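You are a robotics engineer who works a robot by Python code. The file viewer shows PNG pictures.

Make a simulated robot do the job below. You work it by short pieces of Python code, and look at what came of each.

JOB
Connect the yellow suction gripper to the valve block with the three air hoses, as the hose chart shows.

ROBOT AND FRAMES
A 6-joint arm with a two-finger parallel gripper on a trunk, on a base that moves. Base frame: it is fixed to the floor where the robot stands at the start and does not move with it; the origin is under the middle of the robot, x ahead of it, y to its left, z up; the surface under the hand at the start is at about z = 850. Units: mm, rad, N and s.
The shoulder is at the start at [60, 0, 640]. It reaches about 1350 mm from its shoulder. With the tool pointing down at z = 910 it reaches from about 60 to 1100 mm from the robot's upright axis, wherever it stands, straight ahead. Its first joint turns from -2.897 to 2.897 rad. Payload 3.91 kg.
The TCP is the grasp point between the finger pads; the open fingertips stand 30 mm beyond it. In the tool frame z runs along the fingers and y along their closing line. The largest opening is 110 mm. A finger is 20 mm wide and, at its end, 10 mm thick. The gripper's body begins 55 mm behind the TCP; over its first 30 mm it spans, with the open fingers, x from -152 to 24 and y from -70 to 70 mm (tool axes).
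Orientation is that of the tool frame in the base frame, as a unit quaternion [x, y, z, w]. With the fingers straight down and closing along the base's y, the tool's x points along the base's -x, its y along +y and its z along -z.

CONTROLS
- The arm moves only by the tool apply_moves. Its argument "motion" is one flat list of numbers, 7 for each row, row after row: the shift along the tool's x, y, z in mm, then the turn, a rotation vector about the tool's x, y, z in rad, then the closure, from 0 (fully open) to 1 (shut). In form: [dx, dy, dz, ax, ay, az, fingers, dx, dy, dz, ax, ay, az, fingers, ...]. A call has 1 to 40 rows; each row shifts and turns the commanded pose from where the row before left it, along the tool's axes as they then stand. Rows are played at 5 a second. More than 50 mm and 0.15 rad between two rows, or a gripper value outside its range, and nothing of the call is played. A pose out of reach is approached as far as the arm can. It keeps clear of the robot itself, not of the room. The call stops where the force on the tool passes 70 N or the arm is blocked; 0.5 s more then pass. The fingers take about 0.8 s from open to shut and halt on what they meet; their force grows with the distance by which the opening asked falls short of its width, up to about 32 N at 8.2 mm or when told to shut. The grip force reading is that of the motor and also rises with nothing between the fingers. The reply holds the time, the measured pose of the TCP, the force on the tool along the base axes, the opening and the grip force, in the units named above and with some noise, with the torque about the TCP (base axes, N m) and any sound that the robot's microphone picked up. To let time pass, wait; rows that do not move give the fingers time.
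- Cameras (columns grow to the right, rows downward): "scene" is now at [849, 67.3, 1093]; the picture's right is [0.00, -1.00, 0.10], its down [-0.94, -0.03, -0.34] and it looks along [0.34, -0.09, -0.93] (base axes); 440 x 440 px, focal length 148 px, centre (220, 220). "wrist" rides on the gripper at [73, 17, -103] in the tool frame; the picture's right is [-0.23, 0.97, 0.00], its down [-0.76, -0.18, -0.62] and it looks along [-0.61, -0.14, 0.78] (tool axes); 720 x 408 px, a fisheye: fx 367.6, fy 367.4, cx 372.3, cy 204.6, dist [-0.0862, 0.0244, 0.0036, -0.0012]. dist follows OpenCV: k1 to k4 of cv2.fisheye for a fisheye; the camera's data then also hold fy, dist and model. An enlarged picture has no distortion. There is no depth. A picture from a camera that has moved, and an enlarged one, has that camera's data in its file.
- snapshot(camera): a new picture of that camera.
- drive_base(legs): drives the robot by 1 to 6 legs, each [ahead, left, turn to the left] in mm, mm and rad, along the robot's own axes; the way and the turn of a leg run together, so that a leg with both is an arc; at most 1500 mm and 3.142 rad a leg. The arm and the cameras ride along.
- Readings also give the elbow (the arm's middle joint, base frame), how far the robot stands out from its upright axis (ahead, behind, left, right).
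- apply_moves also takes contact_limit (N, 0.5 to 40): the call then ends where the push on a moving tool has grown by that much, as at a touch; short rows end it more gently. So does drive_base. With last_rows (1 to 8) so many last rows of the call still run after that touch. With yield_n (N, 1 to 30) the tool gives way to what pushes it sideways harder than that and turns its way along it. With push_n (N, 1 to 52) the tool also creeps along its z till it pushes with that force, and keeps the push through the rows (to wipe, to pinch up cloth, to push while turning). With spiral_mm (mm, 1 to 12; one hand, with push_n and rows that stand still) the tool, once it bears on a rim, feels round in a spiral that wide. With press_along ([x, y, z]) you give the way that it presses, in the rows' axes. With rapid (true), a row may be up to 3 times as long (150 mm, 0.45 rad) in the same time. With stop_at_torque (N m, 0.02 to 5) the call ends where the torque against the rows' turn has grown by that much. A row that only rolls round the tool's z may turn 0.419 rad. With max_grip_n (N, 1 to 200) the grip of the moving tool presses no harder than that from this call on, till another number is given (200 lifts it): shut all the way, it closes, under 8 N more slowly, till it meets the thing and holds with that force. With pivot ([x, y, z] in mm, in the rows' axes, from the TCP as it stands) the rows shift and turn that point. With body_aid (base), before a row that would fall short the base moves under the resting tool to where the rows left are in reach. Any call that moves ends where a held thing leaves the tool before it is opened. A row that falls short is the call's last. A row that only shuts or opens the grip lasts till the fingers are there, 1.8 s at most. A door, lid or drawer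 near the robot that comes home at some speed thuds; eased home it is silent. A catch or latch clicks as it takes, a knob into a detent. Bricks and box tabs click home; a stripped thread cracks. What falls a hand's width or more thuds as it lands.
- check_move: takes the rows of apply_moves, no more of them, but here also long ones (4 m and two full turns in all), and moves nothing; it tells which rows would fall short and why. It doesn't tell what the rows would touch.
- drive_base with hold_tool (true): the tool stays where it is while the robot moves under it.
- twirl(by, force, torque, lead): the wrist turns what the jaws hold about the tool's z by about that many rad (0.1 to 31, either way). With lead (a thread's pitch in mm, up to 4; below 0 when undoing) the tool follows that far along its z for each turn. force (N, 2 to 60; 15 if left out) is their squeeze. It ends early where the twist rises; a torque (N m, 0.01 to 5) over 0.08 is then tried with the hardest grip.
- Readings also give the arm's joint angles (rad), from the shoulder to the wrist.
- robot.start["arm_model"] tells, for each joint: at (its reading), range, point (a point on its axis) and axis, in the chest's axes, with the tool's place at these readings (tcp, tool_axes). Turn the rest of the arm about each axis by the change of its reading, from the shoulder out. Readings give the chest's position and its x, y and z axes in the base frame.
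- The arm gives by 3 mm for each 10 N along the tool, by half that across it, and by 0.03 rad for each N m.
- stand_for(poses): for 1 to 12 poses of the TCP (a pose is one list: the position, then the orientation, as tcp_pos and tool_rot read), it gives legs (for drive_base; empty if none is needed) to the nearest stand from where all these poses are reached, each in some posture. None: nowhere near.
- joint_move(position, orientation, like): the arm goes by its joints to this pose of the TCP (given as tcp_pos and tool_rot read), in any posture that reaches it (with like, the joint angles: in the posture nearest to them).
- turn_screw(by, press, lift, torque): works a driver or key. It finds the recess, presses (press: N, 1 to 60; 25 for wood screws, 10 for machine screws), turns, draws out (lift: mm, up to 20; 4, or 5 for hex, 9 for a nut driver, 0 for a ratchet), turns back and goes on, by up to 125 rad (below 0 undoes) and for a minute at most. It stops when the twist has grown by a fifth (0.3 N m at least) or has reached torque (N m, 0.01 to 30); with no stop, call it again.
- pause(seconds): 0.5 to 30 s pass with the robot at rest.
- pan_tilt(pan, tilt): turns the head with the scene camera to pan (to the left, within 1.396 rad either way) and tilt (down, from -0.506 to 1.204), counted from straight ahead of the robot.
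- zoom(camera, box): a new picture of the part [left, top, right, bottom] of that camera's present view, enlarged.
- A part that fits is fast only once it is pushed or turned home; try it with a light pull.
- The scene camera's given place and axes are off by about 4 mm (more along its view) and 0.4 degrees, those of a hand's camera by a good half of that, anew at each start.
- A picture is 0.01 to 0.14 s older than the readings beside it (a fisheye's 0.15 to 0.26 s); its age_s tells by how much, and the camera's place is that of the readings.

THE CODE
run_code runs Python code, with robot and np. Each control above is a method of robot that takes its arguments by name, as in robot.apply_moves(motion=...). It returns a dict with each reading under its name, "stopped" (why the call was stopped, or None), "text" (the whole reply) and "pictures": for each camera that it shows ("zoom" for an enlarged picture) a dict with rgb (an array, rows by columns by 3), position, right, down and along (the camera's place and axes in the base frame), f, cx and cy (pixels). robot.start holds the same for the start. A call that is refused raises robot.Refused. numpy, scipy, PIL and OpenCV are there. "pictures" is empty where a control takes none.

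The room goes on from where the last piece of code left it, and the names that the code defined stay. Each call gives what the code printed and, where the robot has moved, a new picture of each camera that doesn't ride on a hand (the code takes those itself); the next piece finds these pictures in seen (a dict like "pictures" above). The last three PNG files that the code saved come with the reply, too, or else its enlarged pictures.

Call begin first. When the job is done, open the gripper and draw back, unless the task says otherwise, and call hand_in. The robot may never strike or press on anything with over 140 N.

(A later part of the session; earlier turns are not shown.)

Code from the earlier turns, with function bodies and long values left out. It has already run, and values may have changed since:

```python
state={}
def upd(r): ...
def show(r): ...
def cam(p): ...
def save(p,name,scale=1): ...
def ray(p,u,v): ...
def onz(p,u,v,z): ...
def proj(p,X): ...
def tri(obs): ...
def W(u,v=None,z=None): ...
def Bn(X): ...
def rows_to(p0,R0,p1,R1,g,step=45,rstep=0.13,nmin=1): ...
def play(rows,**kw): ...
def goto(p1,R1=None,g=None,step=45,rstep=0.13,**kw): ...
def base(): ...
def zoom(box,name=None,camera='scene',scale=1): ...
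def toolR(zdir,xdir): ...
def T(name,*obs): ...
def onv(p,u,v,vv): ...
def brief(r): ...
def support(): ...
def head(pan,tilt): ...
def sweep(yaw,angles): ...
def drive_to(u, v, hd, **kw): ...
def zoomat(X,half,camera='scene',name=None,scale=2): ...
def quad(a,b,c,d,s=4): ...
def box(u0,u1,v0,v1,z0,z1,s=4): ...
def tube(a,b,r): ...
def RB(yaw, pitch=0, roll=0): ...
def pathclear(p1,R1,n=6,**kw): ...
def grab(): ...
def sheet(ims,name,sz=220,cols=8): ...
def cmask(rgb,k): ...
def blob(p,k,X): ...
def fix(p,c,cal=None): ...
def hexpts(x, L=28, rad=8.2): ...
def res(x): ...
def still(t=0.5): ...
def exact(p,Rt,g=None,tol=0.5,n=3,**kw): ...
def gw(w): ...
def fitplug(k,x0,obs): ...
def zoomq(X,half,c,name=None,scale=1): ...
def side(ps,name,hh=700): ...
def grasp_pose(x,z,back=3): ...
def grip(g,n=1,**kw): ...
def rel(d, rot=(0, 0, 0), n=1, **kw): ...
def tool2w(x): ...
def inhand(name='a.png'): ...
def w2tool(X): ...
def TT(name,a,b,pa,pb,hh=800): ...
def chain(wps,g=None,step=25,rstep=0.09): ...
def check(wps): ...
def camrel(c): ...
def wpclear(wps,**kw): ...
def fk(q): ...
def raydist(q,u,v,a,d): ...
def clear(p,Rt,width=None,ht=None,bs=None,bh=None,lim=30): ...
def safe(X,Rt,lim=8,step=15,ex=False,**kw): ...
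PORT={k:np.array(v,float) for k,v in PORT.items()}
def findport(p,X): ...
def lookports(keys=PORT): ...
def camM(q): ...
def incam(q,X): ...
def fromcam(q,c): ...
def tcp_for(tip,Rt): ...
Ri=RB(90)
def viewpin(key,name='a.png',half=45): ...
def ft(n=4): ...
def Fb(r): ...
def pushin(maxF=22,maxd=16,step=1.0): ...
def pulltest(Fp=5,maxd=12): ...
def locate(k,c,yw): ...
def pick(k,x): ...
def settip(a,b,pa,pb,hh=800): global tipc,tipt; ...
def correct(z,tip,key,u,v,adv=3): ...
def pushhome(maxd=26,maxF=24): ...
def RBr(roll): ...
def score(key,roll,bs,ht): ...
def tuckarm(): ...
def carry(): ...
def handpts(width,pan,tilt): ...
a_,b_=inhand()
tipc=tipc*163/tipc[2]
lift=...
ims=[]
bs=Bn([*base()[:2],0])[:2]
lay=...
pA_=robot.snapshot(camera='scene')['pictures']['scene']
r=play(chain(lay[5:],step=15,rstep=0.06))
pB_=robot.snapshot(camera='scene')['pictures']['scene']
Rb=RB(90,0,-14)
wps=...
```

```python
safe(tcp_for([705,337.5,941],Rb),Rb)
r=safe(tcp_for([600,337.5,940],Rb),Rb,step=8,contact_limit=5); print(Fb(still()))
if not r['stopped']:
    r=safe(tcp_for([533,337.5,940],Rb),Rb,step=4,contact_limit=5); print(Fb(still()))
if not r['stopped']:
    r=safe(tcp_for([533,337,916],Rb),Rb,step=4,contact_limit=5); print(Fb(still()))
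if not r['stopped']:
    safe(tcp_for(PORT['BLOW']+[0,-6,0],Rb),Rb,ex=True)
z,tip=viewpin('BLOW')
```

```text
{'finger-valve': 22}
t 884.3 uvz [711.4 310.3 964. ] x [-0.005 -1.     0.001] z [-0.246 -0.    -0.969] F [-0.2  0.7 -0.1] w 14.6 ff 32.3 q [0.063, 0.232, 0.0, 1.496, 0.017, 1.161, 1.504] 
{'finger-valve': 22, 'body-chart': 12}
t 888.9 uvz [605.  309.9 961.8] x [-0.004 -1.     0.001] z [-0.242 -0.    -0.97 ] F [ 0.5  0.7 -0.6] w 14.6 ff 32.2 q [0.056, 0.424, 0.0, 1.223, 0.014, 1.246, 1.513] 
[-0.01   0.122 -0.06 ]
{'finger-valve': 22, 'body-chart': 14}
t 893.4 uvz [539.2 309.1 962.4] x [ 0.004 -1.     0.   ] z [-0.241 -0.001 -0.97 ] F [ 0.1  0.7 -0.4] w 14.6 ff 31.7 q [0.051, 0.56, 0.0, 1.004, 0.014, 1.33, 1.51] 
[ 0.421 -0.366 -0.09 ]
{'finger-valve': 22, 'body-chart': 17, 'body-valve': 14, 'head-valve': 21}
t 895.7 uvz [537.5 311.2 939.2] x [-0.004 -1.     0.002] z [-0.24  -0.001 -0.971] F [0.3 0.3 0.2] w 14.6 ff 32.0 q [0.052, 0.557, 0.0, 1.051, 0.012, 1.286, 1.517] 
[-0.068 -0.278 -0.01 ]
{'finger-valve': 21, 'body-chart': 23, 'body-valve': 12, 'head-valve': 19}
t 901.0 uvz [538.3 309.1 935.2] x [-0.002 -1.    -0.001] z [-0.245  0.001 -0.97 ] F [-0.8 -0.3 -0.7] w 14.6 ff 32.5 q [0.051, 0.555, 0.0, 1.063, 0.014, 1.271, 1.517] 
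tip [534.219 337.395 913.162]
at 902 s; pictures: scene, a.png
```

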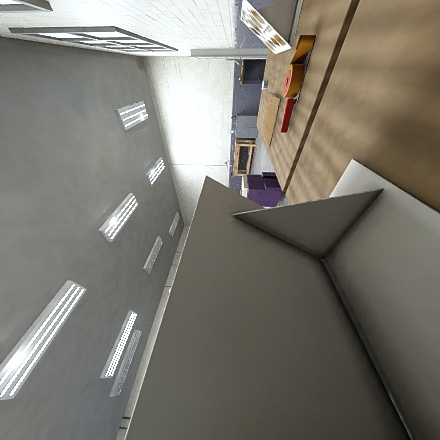

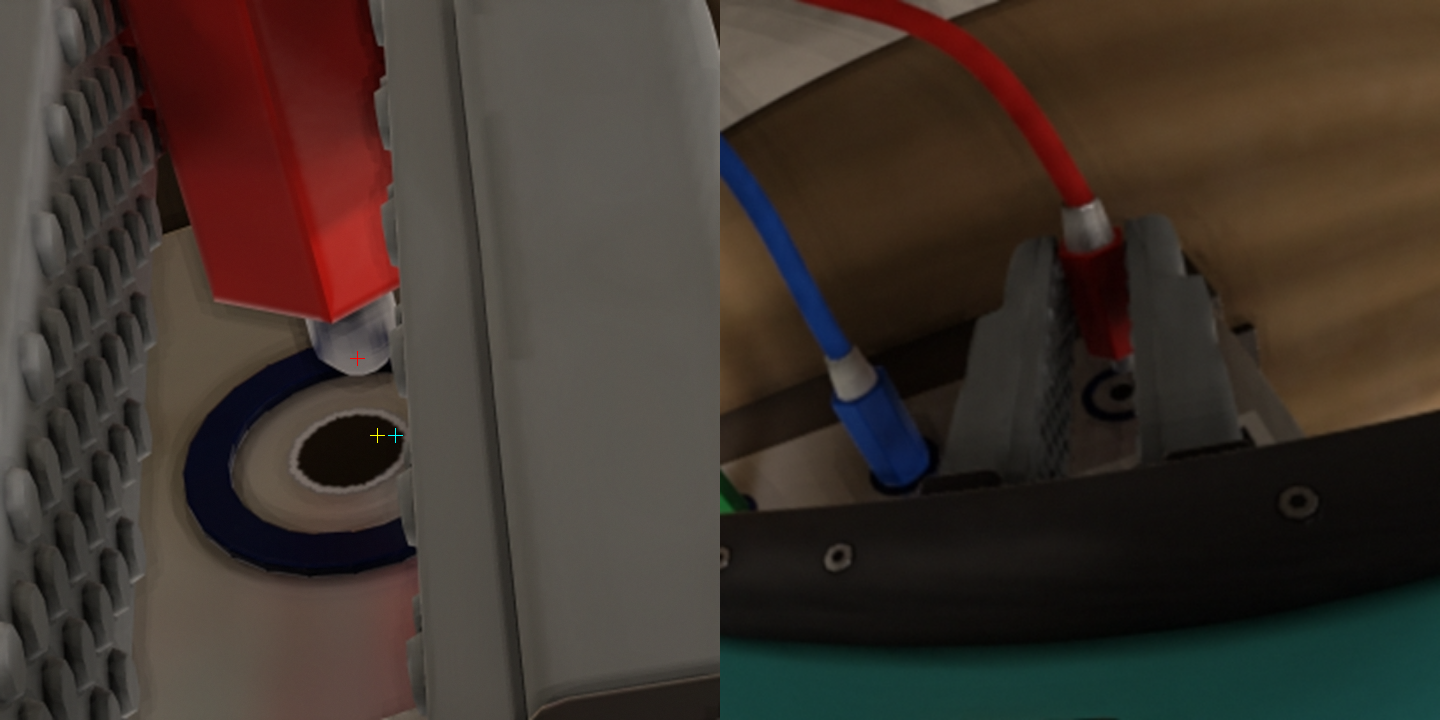

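```python
z,tip=correct(z,tip,'BLOW',351,451,adv=3.5)
```

```text
offset [1.934 6.305 0.553]
t 902.5 uvz [541.5 312.1 937.3] x [-0.002 -1.     0.   ] z [-0.248  0.    -0.969] F [-0.2  0.4  0.3] w 14.6 ff 31.7 q [0.054, 0.55, 0.0, 1.068, 0.016, 1.269, 1.513] 
tip [535.639 340.363 914.019]
at 903 s; pictures: scene, a.png
```

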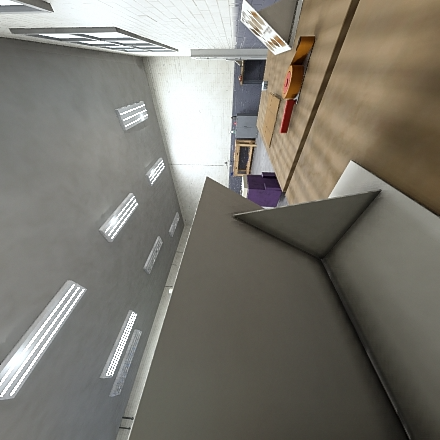

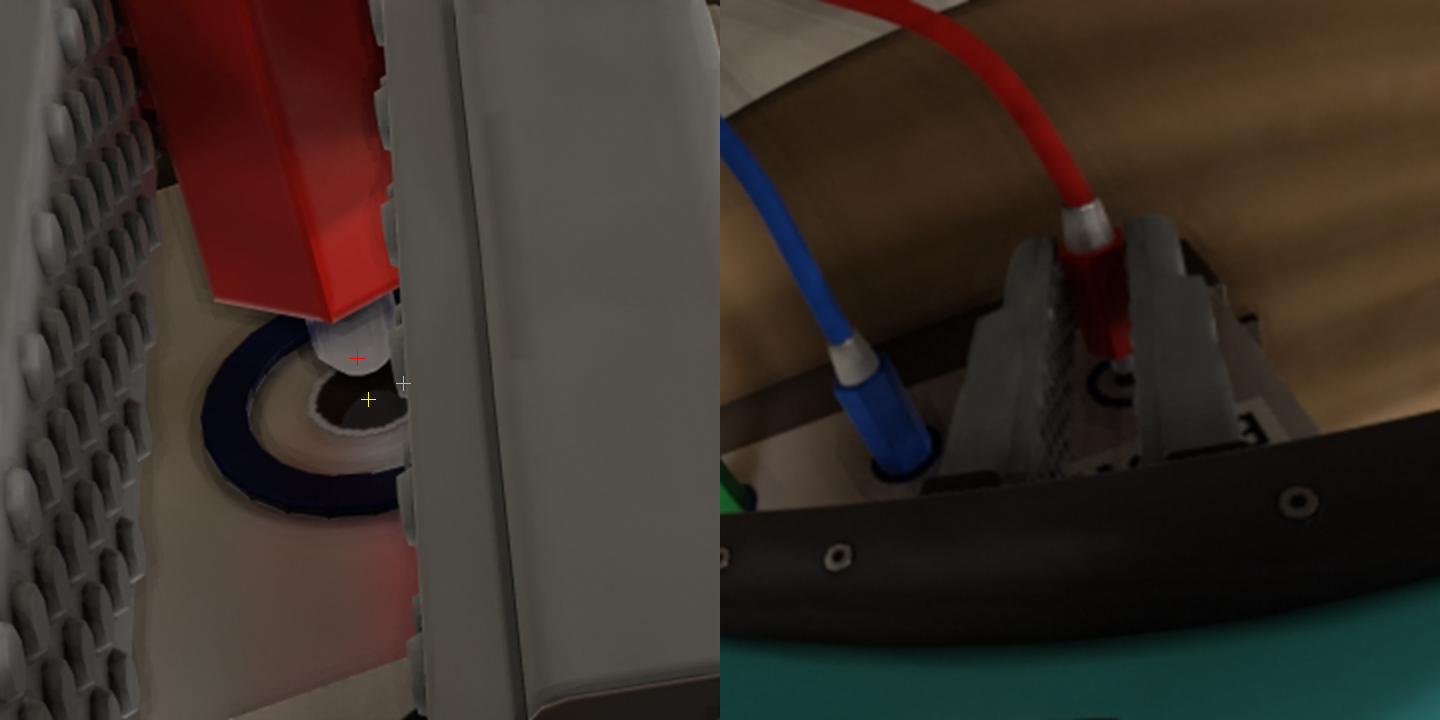

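```python
ok=pushhome(); print(ok)
if ok: print(pulltest(4.5,14))
z,tip=viewpin('BLOW')
```

```text
1 [540.3 315.  936.9] [ 0.3 -0.1 -0.2] []
2 [541.3 314.7 937. ] [ 0.6 -0.3  1.4] []
3 [541.1 314.7 938.8] [ 3.4 -2.3  1.9] []
4 [541.  316.8 937.6] [ 1.4 -3.3  1.9] []
5 [541.1 317.  937.6] [ 0.5 -4.   1.8] []
6 [542.  318.2 937.9] [ 1.1 -5.3  0.1] []
7 [542.  318.3 937.9] [ 0.8 -5.7 -0.4] []
8 [539.9 318.7 937.1] [ 1.9 -8.1 -0.1] []
9 [540.1 319.1 937.1] [-1.5 -9.6 -0.2] []
10 [540.  319.3 937.2] [  1.6 -10.6  -0.4] []
11 [540.7 320.2 939.1] [ -1.  -12.3   1.6] []
12 [540.7 322.8 937.5] [ -0.7 -10.1  -0.2] []
13 [540.7 323.  937.5] [ -2.2 -10.   -0.1] ['heard: snap']
14 [540.5 325.  938.7] [  2.4 -10.2  -0. ] []
15 [540.6 325.1 938.7] [  0.2 -12.   -0.5] []
16 [540.7 325.2 938.7] [ -1.3 -13.4   1.9] []
17 [540.6 325.2 938.8] [  0.3 -15.4   0.9] []
True
pull 1 [540.6 325.2 938.8] [ -0.  -14.1   1.2] []
pull 2 [540.5 325.1 938.8] [  3.  -10.8   0. ] []
pull 3 [540.6 325.1 938.7] [-1.4 -8.5  0.1] []
pull 4 [540.6 325.1 938.7] [ 1.2 -8.  -0.5] []
pull 5 [540.5 325.  938.7] [ 1.7 -5.8  0.1] []
pull 6 [540.5 325.  938.6] [ 0.4 -3.  -0.3] []
pull 7 [540.5 324.9 938.6] [-0.6  2.3 -1.1] []
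pull 8 [540.5 324.7 938.5] [-1.3  6.9 -1.3] []
True
tip [534.479 351.316 913.441]
at 929 s; pictures: scene, a.png
```

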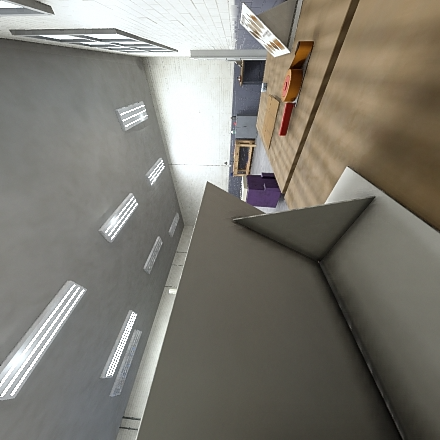

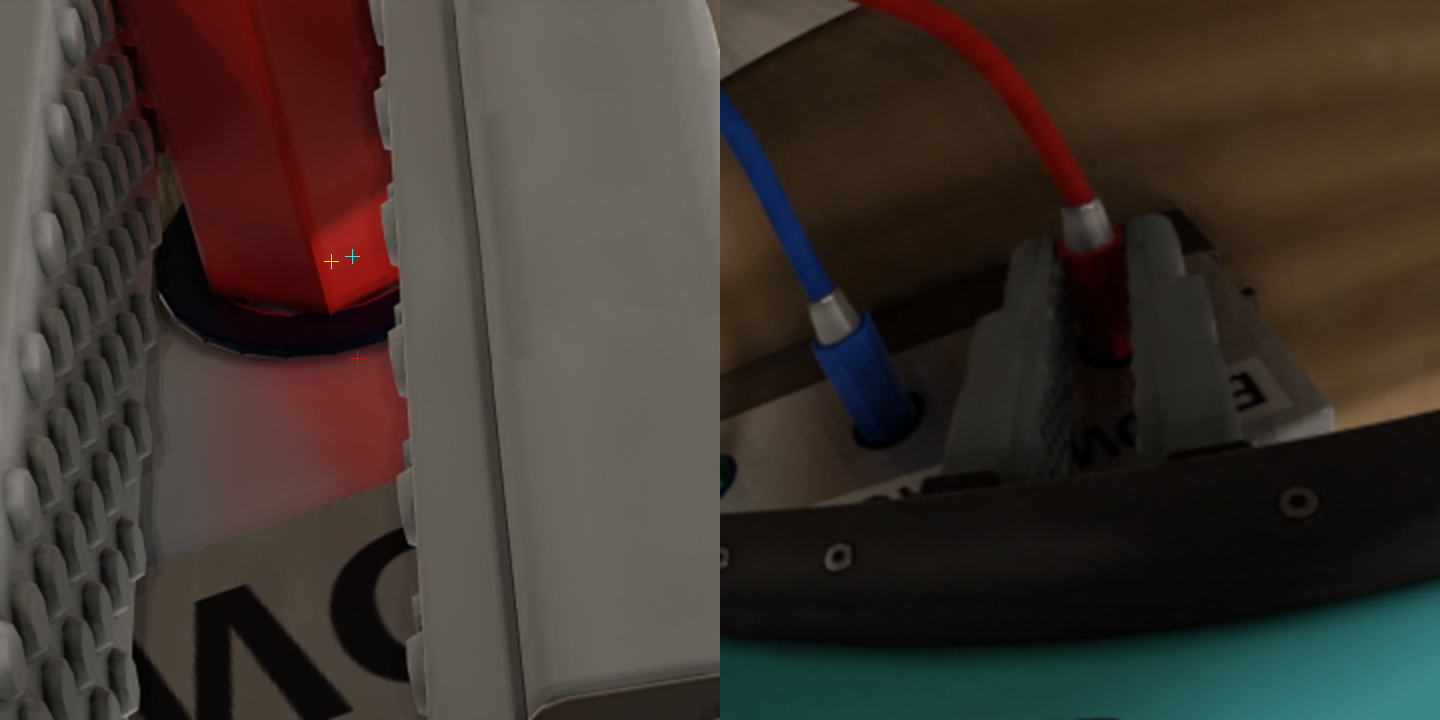

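```python
r=rel([0,1.5,0]); r=grip(gw(28),3); brief(r)
X=Bn(state['p'])+36*np.array([0.242,0,0.97])+[0,-2,0]
safe(X,Rb,step=10); safe((760,318,978),Rb); 
safe((850,230,1080),Ri); head(1.39,0); head(0,0)
safe((900,80,1190),Ri); still()
p=robot.snapshot(camera='scene')['pictures']['scene']; save(p,'a.png',2); top=fix(p,'scene')
```

```text
t 931.2 uvz [540.6 324.5 938.7] x [ 0.001 -1.     0.002] z [-0.244 -0.002 -0.97 ] F [-0.9 -0.3 -0.1] w 28.5 ff 0.2 q [0.066, 0.553, 0.0, 1.061, 0.019, 1.276, 1.499] ['mean force: [0.36, 0.31, -0.21]']
{'finger-valve': 7, 'body-valve': 13, 'head-valve': 25, 'body-chart': 21}
t 932.5 uvz [549.1 322.2 973. ] x [-0.002 -1.     0.002] z [-0.244 -0.001 -0.97 ] F [-0.2  0.4 -0.2] w 28.5 ff 0.0 q [0.065, 0.538, 0.0, 1.023, 0.019, 1.33, 1.503] 
{'finger-valve': 10, 'body-chart': 15}
t 936.0 uvz [761.1 315.9 977.9] x [-0.002 -1.     0.003] z [-0.238 -0.002 -0.971] F [0.8 0.6 0.1] w 28.5 ff 0.0 q [0.079, 0.15, 0.0, 1.576, 0.023, 1.173, 1.484] 
t 938.7 uvz [ 849.6  228.9 1080.7] x [-0.004 -1.    -0.007] z [-0.001  0.007 -1.   ] F [-0.2 -0.2  0. ] w 28.5 ff 0.2 q [-0.054, 0.082, 0.0, 1.461, -0.009, 1.595, 1.625] 
t 945.9 uvz [ 901.9   83.6 1189.9] x [ 0.006 -1.     0.001] z [ 0.002 -0.001 -1.   ] F [ 0.2  1.  -0.6] w 28.5 ff 0.1 q [-0.295, 0.079, 0.0, 1.262, 0.0, 1.798, 1.857]
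at 946 s; pictures: scene, a.png
```

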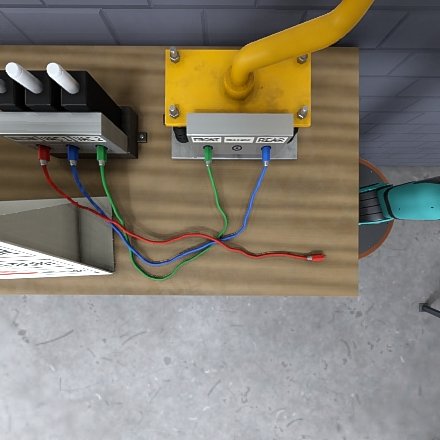

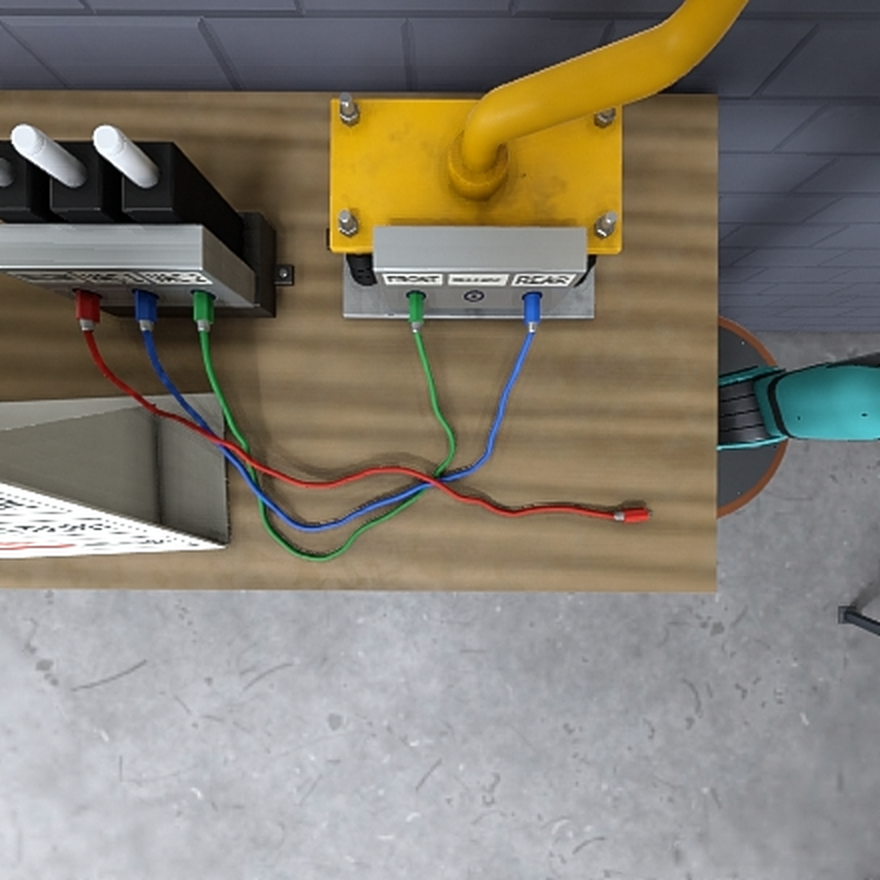

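```python
c=Bn(onz(top,636/2,515/2,857)); print(c); yw=5
safe((1050,150,1150),RB(110),step=30)
drive_to(1600,-130,None); brief(state['r'])
print(check([(W(c[0],c[1],1050),RB(50)),(W(c[0],c[1],950),RB(yw)),(W(c[0],c[1],880),RB(yw))]))
safe((c[0],c[1],1050),RB(50),step=25); head(0,0.5)
safe((c[0],c[1],950),RB(yw),g=gw(45))
x,a_,b_=locate('r',c,yw); side([a_,b_],'a.png',800)
```

```text
[1143.136  102.856  857.   ]
t 948.6 uvz [1049.4  149.8 1148.7] x [ 0.334 -0.943  0.002] z [-0.001 -0.002 -1.   ] F [0.6 0.7 0. ] w 28.5 ff 0.0 q [-0.25, -0.211, 0.0, 1.634, 0.002, 1.714, 1.477] 
base [1599.1 -134.4] 179.7 None
t 951.1 uvz [1093.7 -244.4 1148.5] x [ 0.331 -0.944  0.002] z [-0.001 -0.002 -1.   ] F [-0.9 -0.5 -0.8] w 28.5 ff 0.0 q [-0.25, -0.209, 0.0, 1.634, 0.002, 1.714, 1.477] 
every row is in reach
t 955.3 uvz [1142.2  102.3 1050.7] x [-0.639 -0.769  0.002] z [-0.    -0.003 -1.   ] F [-0.4 -0.2  0.3] w 28.5 ff 0.0 q [0.534, -0.227, 0.0, 1.829, 0.003, 1.541, 1.728] 
t 959.5 uvz [1142.8  103.8  947.7] x [-0.996 -0.085 -0.004] z [ 0.004 -0.    -1.   ] F [-0.4 -0.1 -1.5] w 44.4 ff 0.1 q [0.534, -0.22, 0.0, 2.009, 0.0, 1.354, 2.517] 
plug [1138.505  103.705  853.988] [ 6.438 -2.387 61.386] [0.316 0.412]
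at 960 s; pictures: scene, a.png
```

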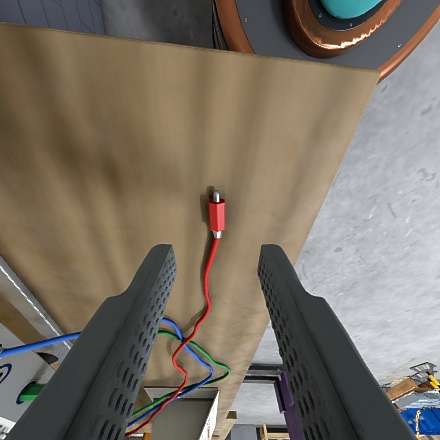

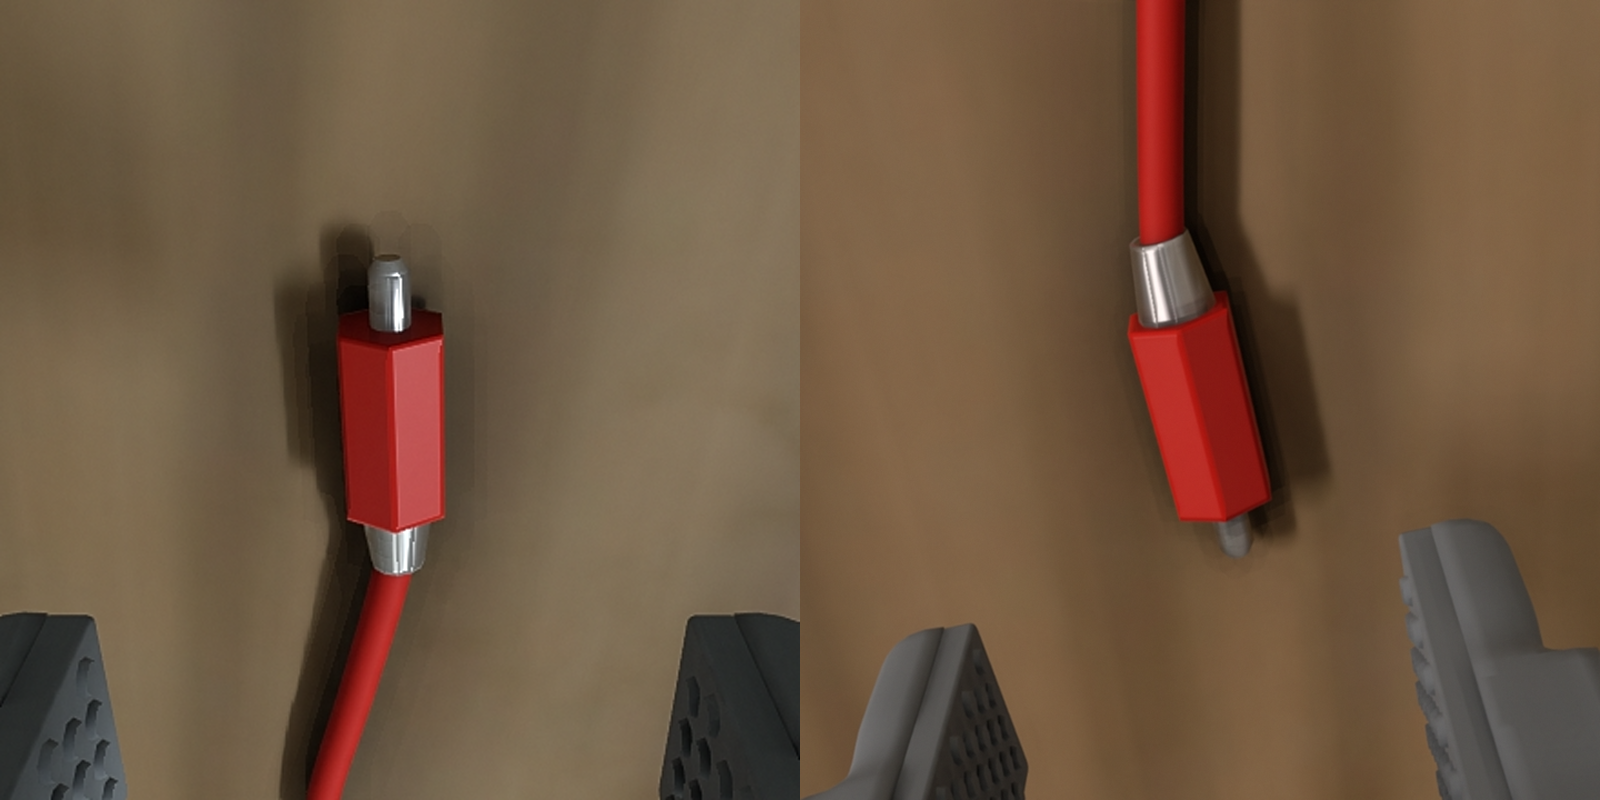

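```python
pick('r',x)
a_,b_=inhand()
```

```text
plug [1138.991  103.828  854.774] [ 6.054 -0.796  1.086] [0.314 0.481]
t 968.9 uvz [1137.7  102.7  886.5] x [-0.995 -0.104  0.004] z [-0.004  0.    -1.   ] F [-0.2 -0.4 -0.6] w 35.4 ff 0.1 q [0.529, -0.194, 0.0, 2.101, 0.003, 1.229, 2.505] 
STOPPED stopped in row 9: the force on the tool changed by as much as was asked; the commanded pose now lies on the row's line, as far along as the tool got
t 971.3 uvz [1136.2  103.3  880.3] x [-0.993 -0.114 -0.004] z [ 0.004 -0.    -1.   ] F [-0.7 -0.3  0.9] w 35.4 ff 0.1 q [0.527, -0.185, 0.0, 2.107, -0.002, 1.222, 2.499] ["stopped in row 9: the force on the tool changed by as much as was asked; the commanded pose now lies on the row's line, as far along as the tool got"]
t 973.4 uvz [1136.6  103.3  880.8] x [-0.993 -0.114 -0.006] z [ 0.006  0.001 -1.   ] F [0.3 0.1 0.3] w 14.6 ff 32.1 q [0.527, -0.185, 0.0, 2.105, -0.002, 1.225, 2.499] ['mean force: [-0.05, 0.11, 0.33]']
t 975.0 uvz [1136.4  102.8  911.6] x [-0.993 -0.114 -0.006] z [ 0.006  0.001 -1.   ] F [-0.2 -0.3 -0.2] w 14.5 ff 32.1 q [0.527, -0.197, 0.0, 2.059, -0.002, 1.285, 2.499] ['mean force: [-0.35, 0.14, -0.39]']
at 975 s; pictures: scene, a.png
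```

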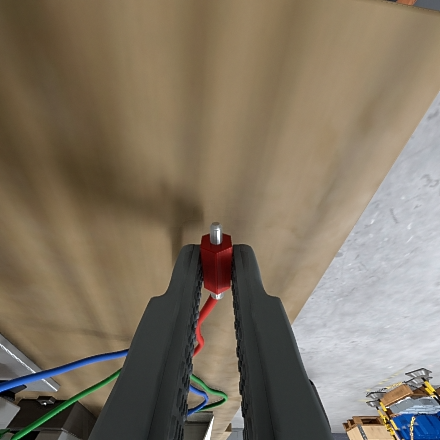

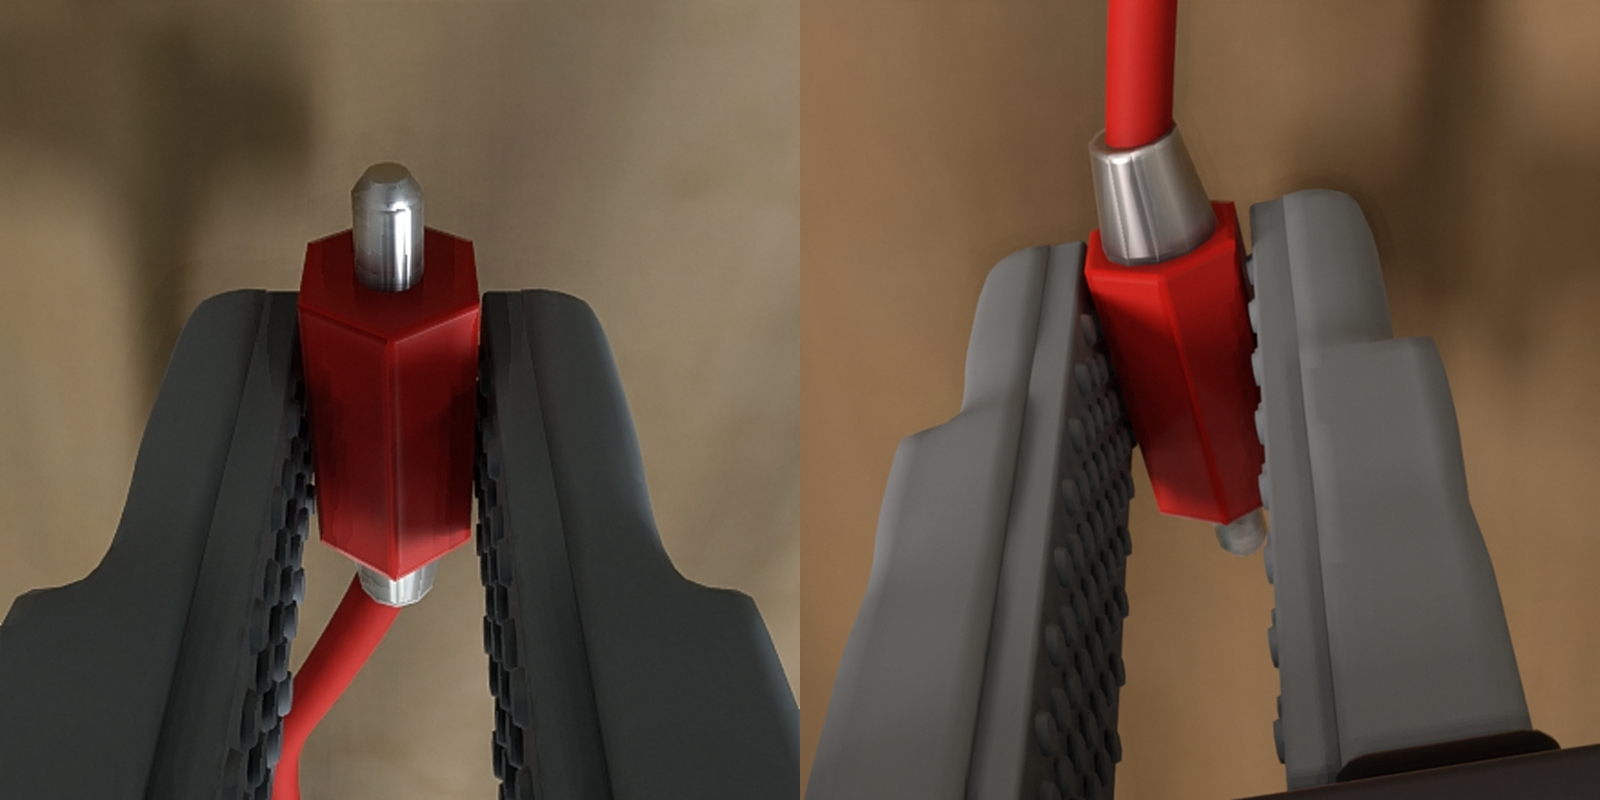

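```python
settip(a_,b_,(386,172),(1242,546)); tipc=tipc*162/tipc[2]; tipt=np.array([-26.2,0,23.5])
head(0,0);head(1.39,0);head(1.39,0.8)
safe((1090,150,970),RB(50)); safe((950,250,970),Ri); safe((936,295,965),Ri)
r=safe(tcp_for(PORT['RELEASE']+[0,-9,1],Ri),Ri,step=5,contact_limit=5)
if not r['stopped']: safe(tcp_for(PORT['RELEASE']+[0,-6,0],Ri),Ri,ex=True)
z,tip=viewpin('RELEASE')
```

```text
tip [-25.159   0.212  26.878] [  5.257   0.658 163.307] [0.39, 0.39]
t 982.4 uvz [1089.6  150.4  969.9] x [-0.647 -0.762 -0.003] z [-0.003  0.006 -1.   ] F [1.3 0.5 0.1] w 14.5 ff 32.9 q [0.559, -0.11, 0.0, 1.871, -0.002, 1.374, 1.712] 
t 985.4 uvz [950.9 251.9 970.2] x [-0.002 -1.     0.002] z [-0.001 -0.002 -1.   ] F [ 0.2  0.4 -1.7] w 14.5 ff 32.1 q [0.576, 0.178, 0.0, 1.546, 0.003, 1.415, 0.995] 
t 986.7 uvz [936.3 295.1 962.9] x [-0.002 -1.     0.003] z [ 0.001 -0.003 -1.   ] F [-0.2  1.4 -0.7] w 14.5 ff 31.5 q [0.613, 0.243, 0.0, 1.471, 0.002, 1.428, 0.955] 
{'finger-grip': 23, 'body-grip': 29}
t 988.9 uvz [935.8 306.  938.8] x [ 0.009 -1.     0.004] z [ 0.005 -0.004 -1.   ] F [ 0.   0.  -0.4] w 14.5 ff 31.6 q [0.627, 0.258, 0.0, 1.494, 0.003, 1.391, 0.932] 
{'finger-grip': 20, 'body-grip': 27}
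t 992.4 uvz [934.9 310.7 939.5] x [ 0.006 -1.     0.   ] z [ 0.  0. -1.] F [-0.4  0.7 -0.7] w 14.5 ff 31.9 q [0.63, 0.262, 0.0, 1.489, 0.002, 1.386, 0.929] 
tip [935.559 335.523 915.744]
at 993 s; pictures: scene, a.png
```

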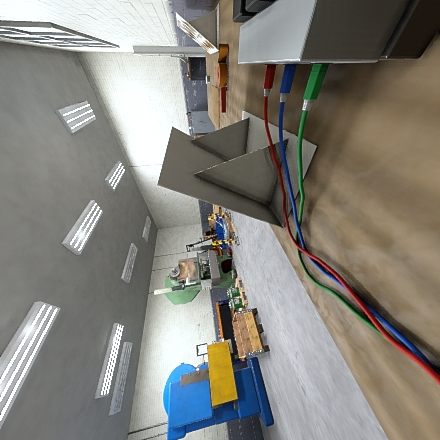

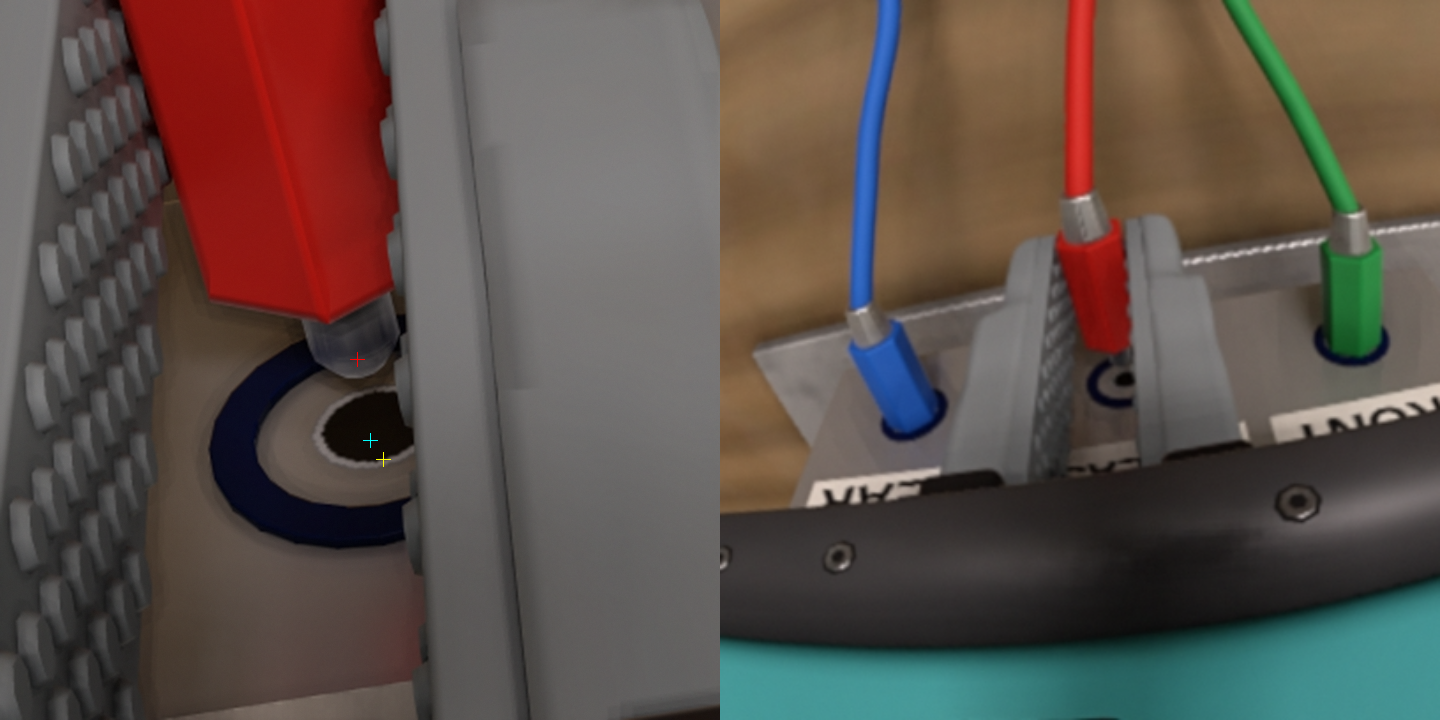

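```python
print(onv(z,377,426,343.7)-tip)
r=rel([0.1,3.5,-1.8],n=2,contact_limit=4); brief(r); z,tip=viewpin('RELEASE')
```

```text
[ 0.268  8.177 -3.332]
t 993.9 uvz [934.9 314.3 938. ] x [ 0.006 -1.     0.   ] z [ 0.  0. -1.] F [-0.9 -0.2 -0.2] w 14.5 ff 32.1 q [0.635, 0.265, 0.0, 1.487, 0.002, 1.384, 0.925] 
tip [936.412 340.223 913.169]
at 994 s; pictures: scene, a.png
```

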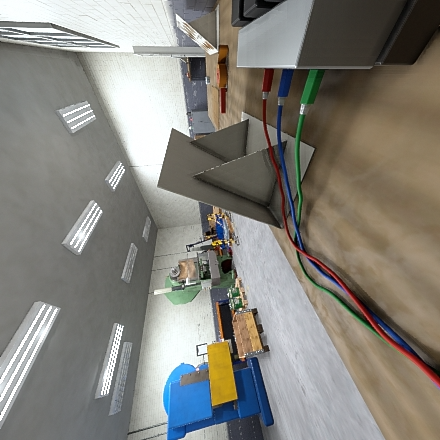

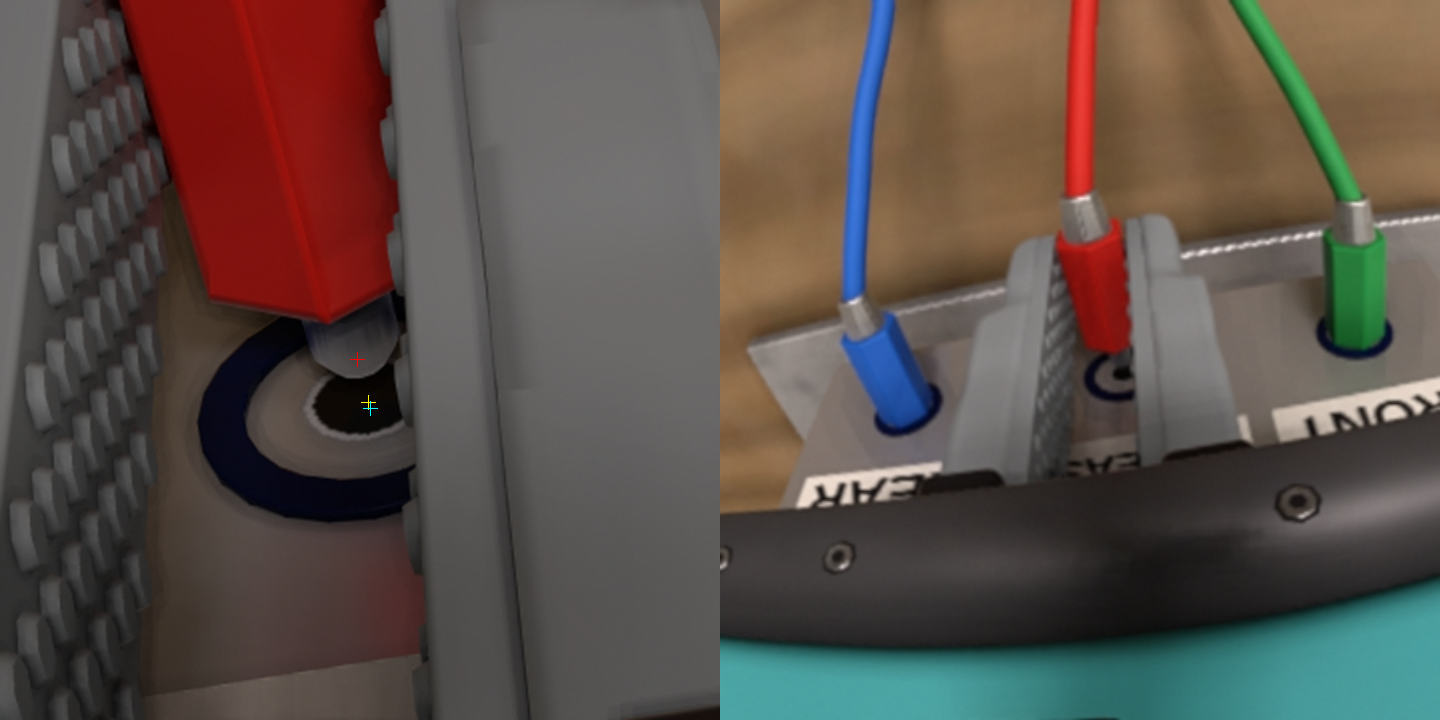

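```python
ok=pushhome(); print(ok)
if ok: print(pulltest(4.5,14))
z,tip=viewpin('RELEASE')
```

```text
1 [934.7 316.2 938.2] [ 0.1 -0.  -0.2] []
2 [935.7 317.9 937.7] [-2.6 -1.2  1. ] []
3 [936.  319.9 938.2] [-1.5 -2.7  1.1] []
4 [934.7 318.9 939.1] [-0.2 -4.2  1.7] []
5 [934.7 319.4 939.2] [ 0.6 -5.8  2. ] []
6 [935.5 319.8 938.1] [ 0.4 -5.4  0.4] []
7 [935.6 320.5 938.1] [ 0.4 -8.1  0.2] []
8 [935.7 320.5 937.9] [ 0.7 -9.   0.3] []
9 [934.6 321.6 938.4] [  0.8 -10.8   1. ] []
10 [934.6 321.9 938.4] [  0.7 -12.2   0.7] []
11 [935.6 325.4 939.1] [  0.  -10.3   0.6] []
12 [935.1 326.  937.6] [  0.3 -10.1   1.4] ['heard: snap']
13 [935.1 327.8 938.3] [  0.4 -10.7   1. ] []
14 [935.1 327.8 938.3] [  0.5 -10.7   1. ] []
15 [935.2 328.  938.4] [ -1.3 -15.2  -0.8] []
True
pull 1 [935.3 328.  938.4] [ -3.6 -13.1   0.8] []
pull 2 [935.1 328.  938.3] [ -1.  -10.4   0.8] []
pull 3 [935.1 327.9 938.3] [ 0.6 -6.5 -1.4] []
pull 4 [935.1 327.8 938.2] [ 0.1 -2.8 -1.1] []
pull 5 [935.1 327.7 938.2] [-0.3  3.9 -3.5] []
pull 6 [935.2 327.5 938.1] [-0.8  7.6 -3.7] []
True
tip [936.05  350.716 913.673]
at 1016 s; pictures: scene, a.png
```

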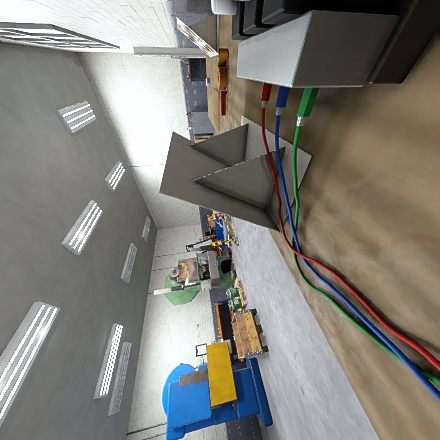

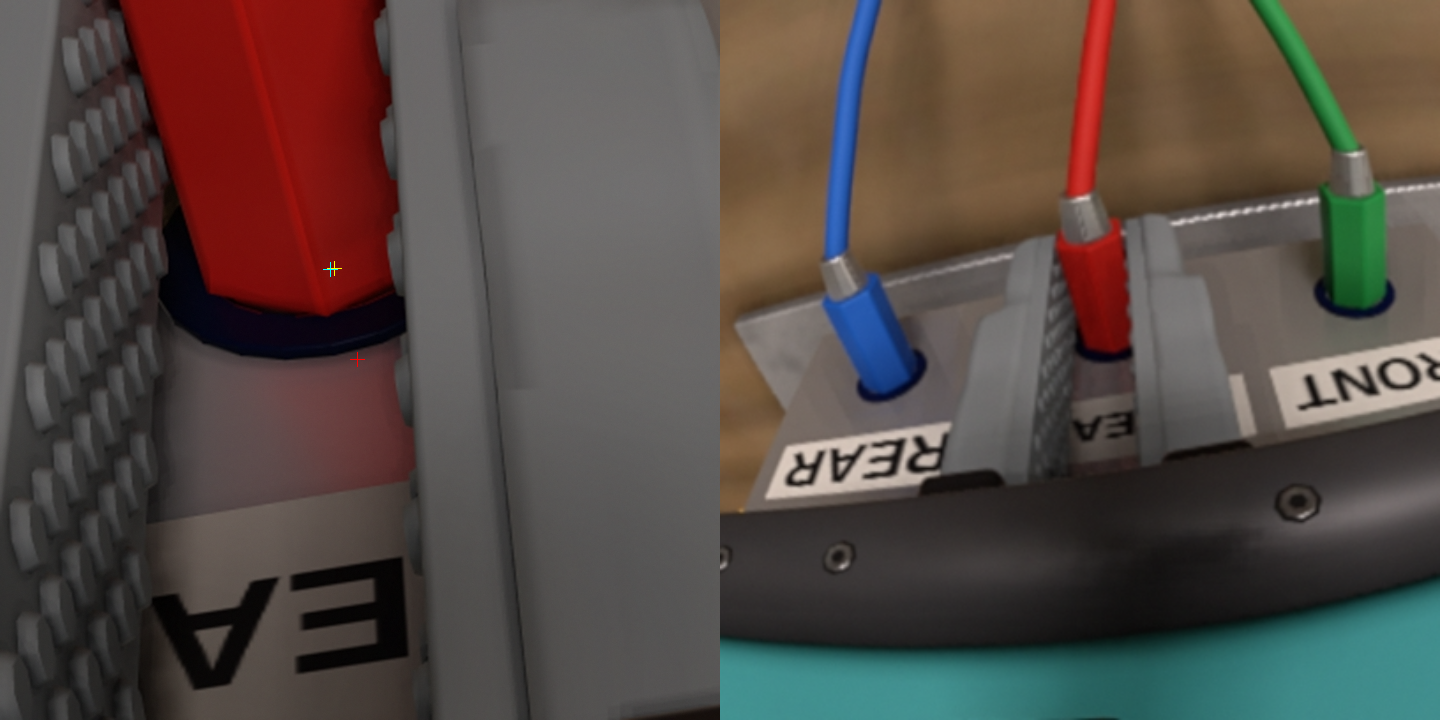

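```python
r=rel([0,1.6,0]); r=grip(gw(30),3); brief(r)
safe((935,320,975),Ri); safe((930,230,1080),Ri); head(1.39,0); head(0,0)
safe((800,40,1210),RB(90,8),g=0.0); still(3)
p=robot.snapshot(camera='scene')['pictures']['scene']; save(p,'a.png',2); top=fix(p,'scene')
za=zoomq(W(595,330,915),45,'scene'); zb=zoomq(W(937,330,915),45,'scene'); side([za,zb],'b.png',800)
for n,X in dict(baseBR=(627.5,252.4,858),frontR=(638,60,858),topR=(630,212,1121)).items(): print(n,proj(top,W(X))[0]*2)
```

```text
t 1018.2 uvz [935.6 324.8 937.3] x [ 0.009 -1.     0.   ] z [ 0.  0. -1.] F [ 0.   0.8 -0.6] w 30.7 ff 0.1 q [0.648, 0.278, 0.0, 1.47, 0.002, 1.389, 0.913] ['mean force: [0.15, 0.69, -0.12]']
{'finger-grip': 7, 'body-grip': 28}
t 1019.3 uvz [935.2 320.9 977.1] x [ 0.    -1.     0.002] z [-0.001 -0.002 -1.   ] F [-0.5  0.6  0.2] w 30.7 ff 0.0 q [0.642, 0.269, 0.0, 1.408, 0.002, 1.461, 0.927] 
{'finger-grip': 24}
t 1021.9 uvz [ 929.5  229.9 1081.3] x [ 0.    -1.     0.003] z [ 0.001 -0.003 -1.   ] F [-0.2  0.1  0.2] w 30.7 ff 0.0 q [0.536, 0.195, 0.0, 1.319, 0.0, 1.623, 1.033] 
t 1029.6 uvz [ 800.1   40.6 1208.9] x [-0.002 -0.989 -0.145] z [ 0.002  0.145 -0.989] F [ 0.2  0.3 -0.1] w 109.8 ff 0.2 q [0.188, 0.361, 0.0, 0.846, -0.15, 1.902, 1.33] 
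baseBR [312.943 404.215]
frontR [312.263 549.298]
topR [ 81.164 341.864]
at 1033 s; pictures: scene, a.png, b.png
```

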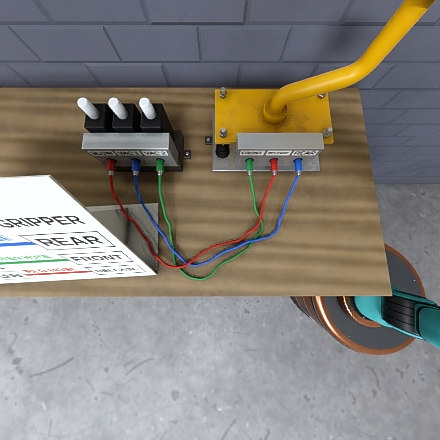

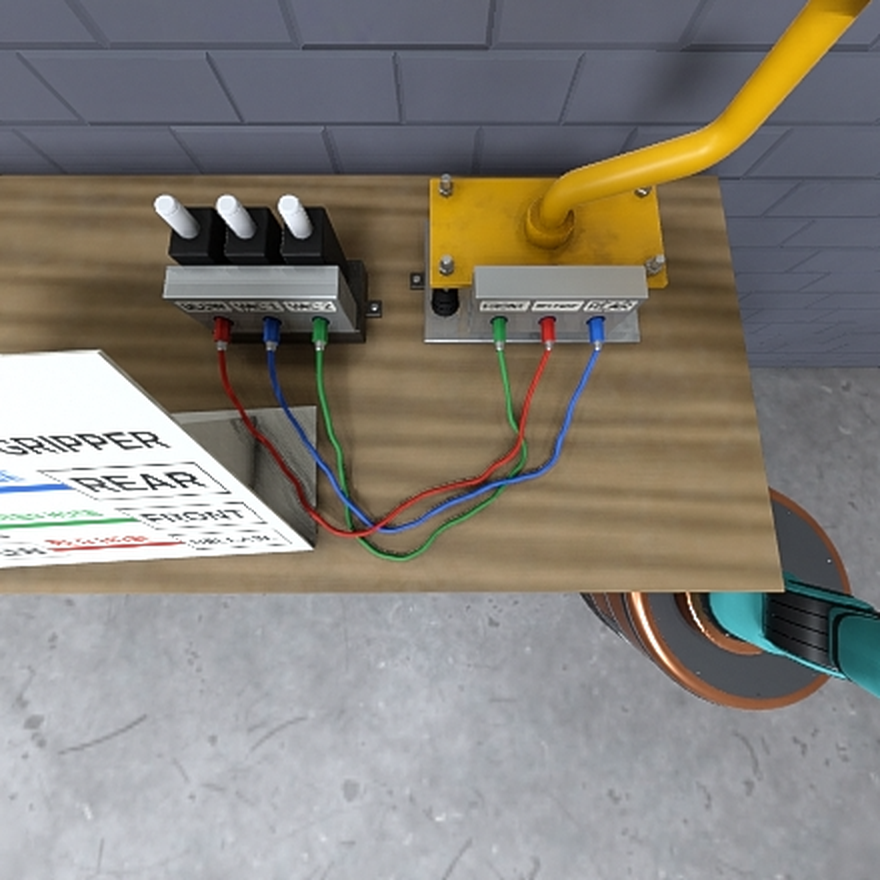

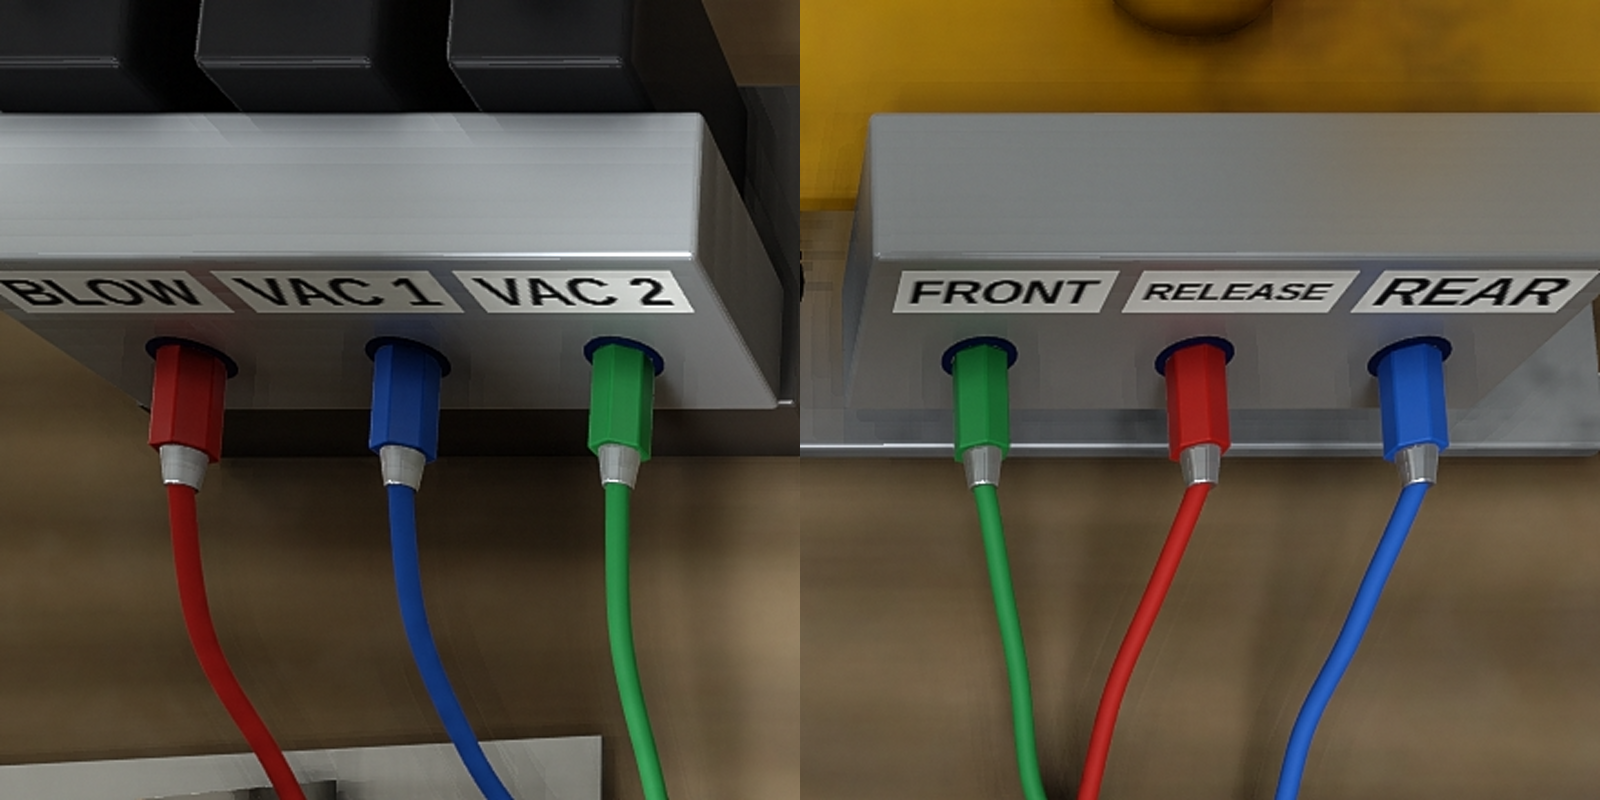

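```python
safe((1000,-170,1230),RB(110,20),step=25,g=0.0); head(0,-0.3); r=still(3); brief(r)
za=zoomq(W(770,250,900),95,'scene','a.png',2)
```

```text
t 1035.8 uvz [ 999.6 -170.  1230.5] x [ 0.323 -0.884 -0.337] z [-0.121  0.314 -0.942] F [ 0.1 -0.2  0.2] w 109.8 ff 0.0 q [-0.201, -0.068, 0.0, 1.367, -0.346, 1.768, 1.337] 
t 1040.0 uvz [1000.  -169.8 1230.2] x [ 0.323 -0.884 -0.337] z [-0.121  0.314 -0.942] F [0.6 0.7 0.5] w 109.8 ff 0.0 q [-0.199, -0.07, 0.0, 1.368, -0.346, 1.766, 1.337] ['mean force: [0.02, 0.06, 0.07]']
at 1040 s; pictures: scene, a.png
```

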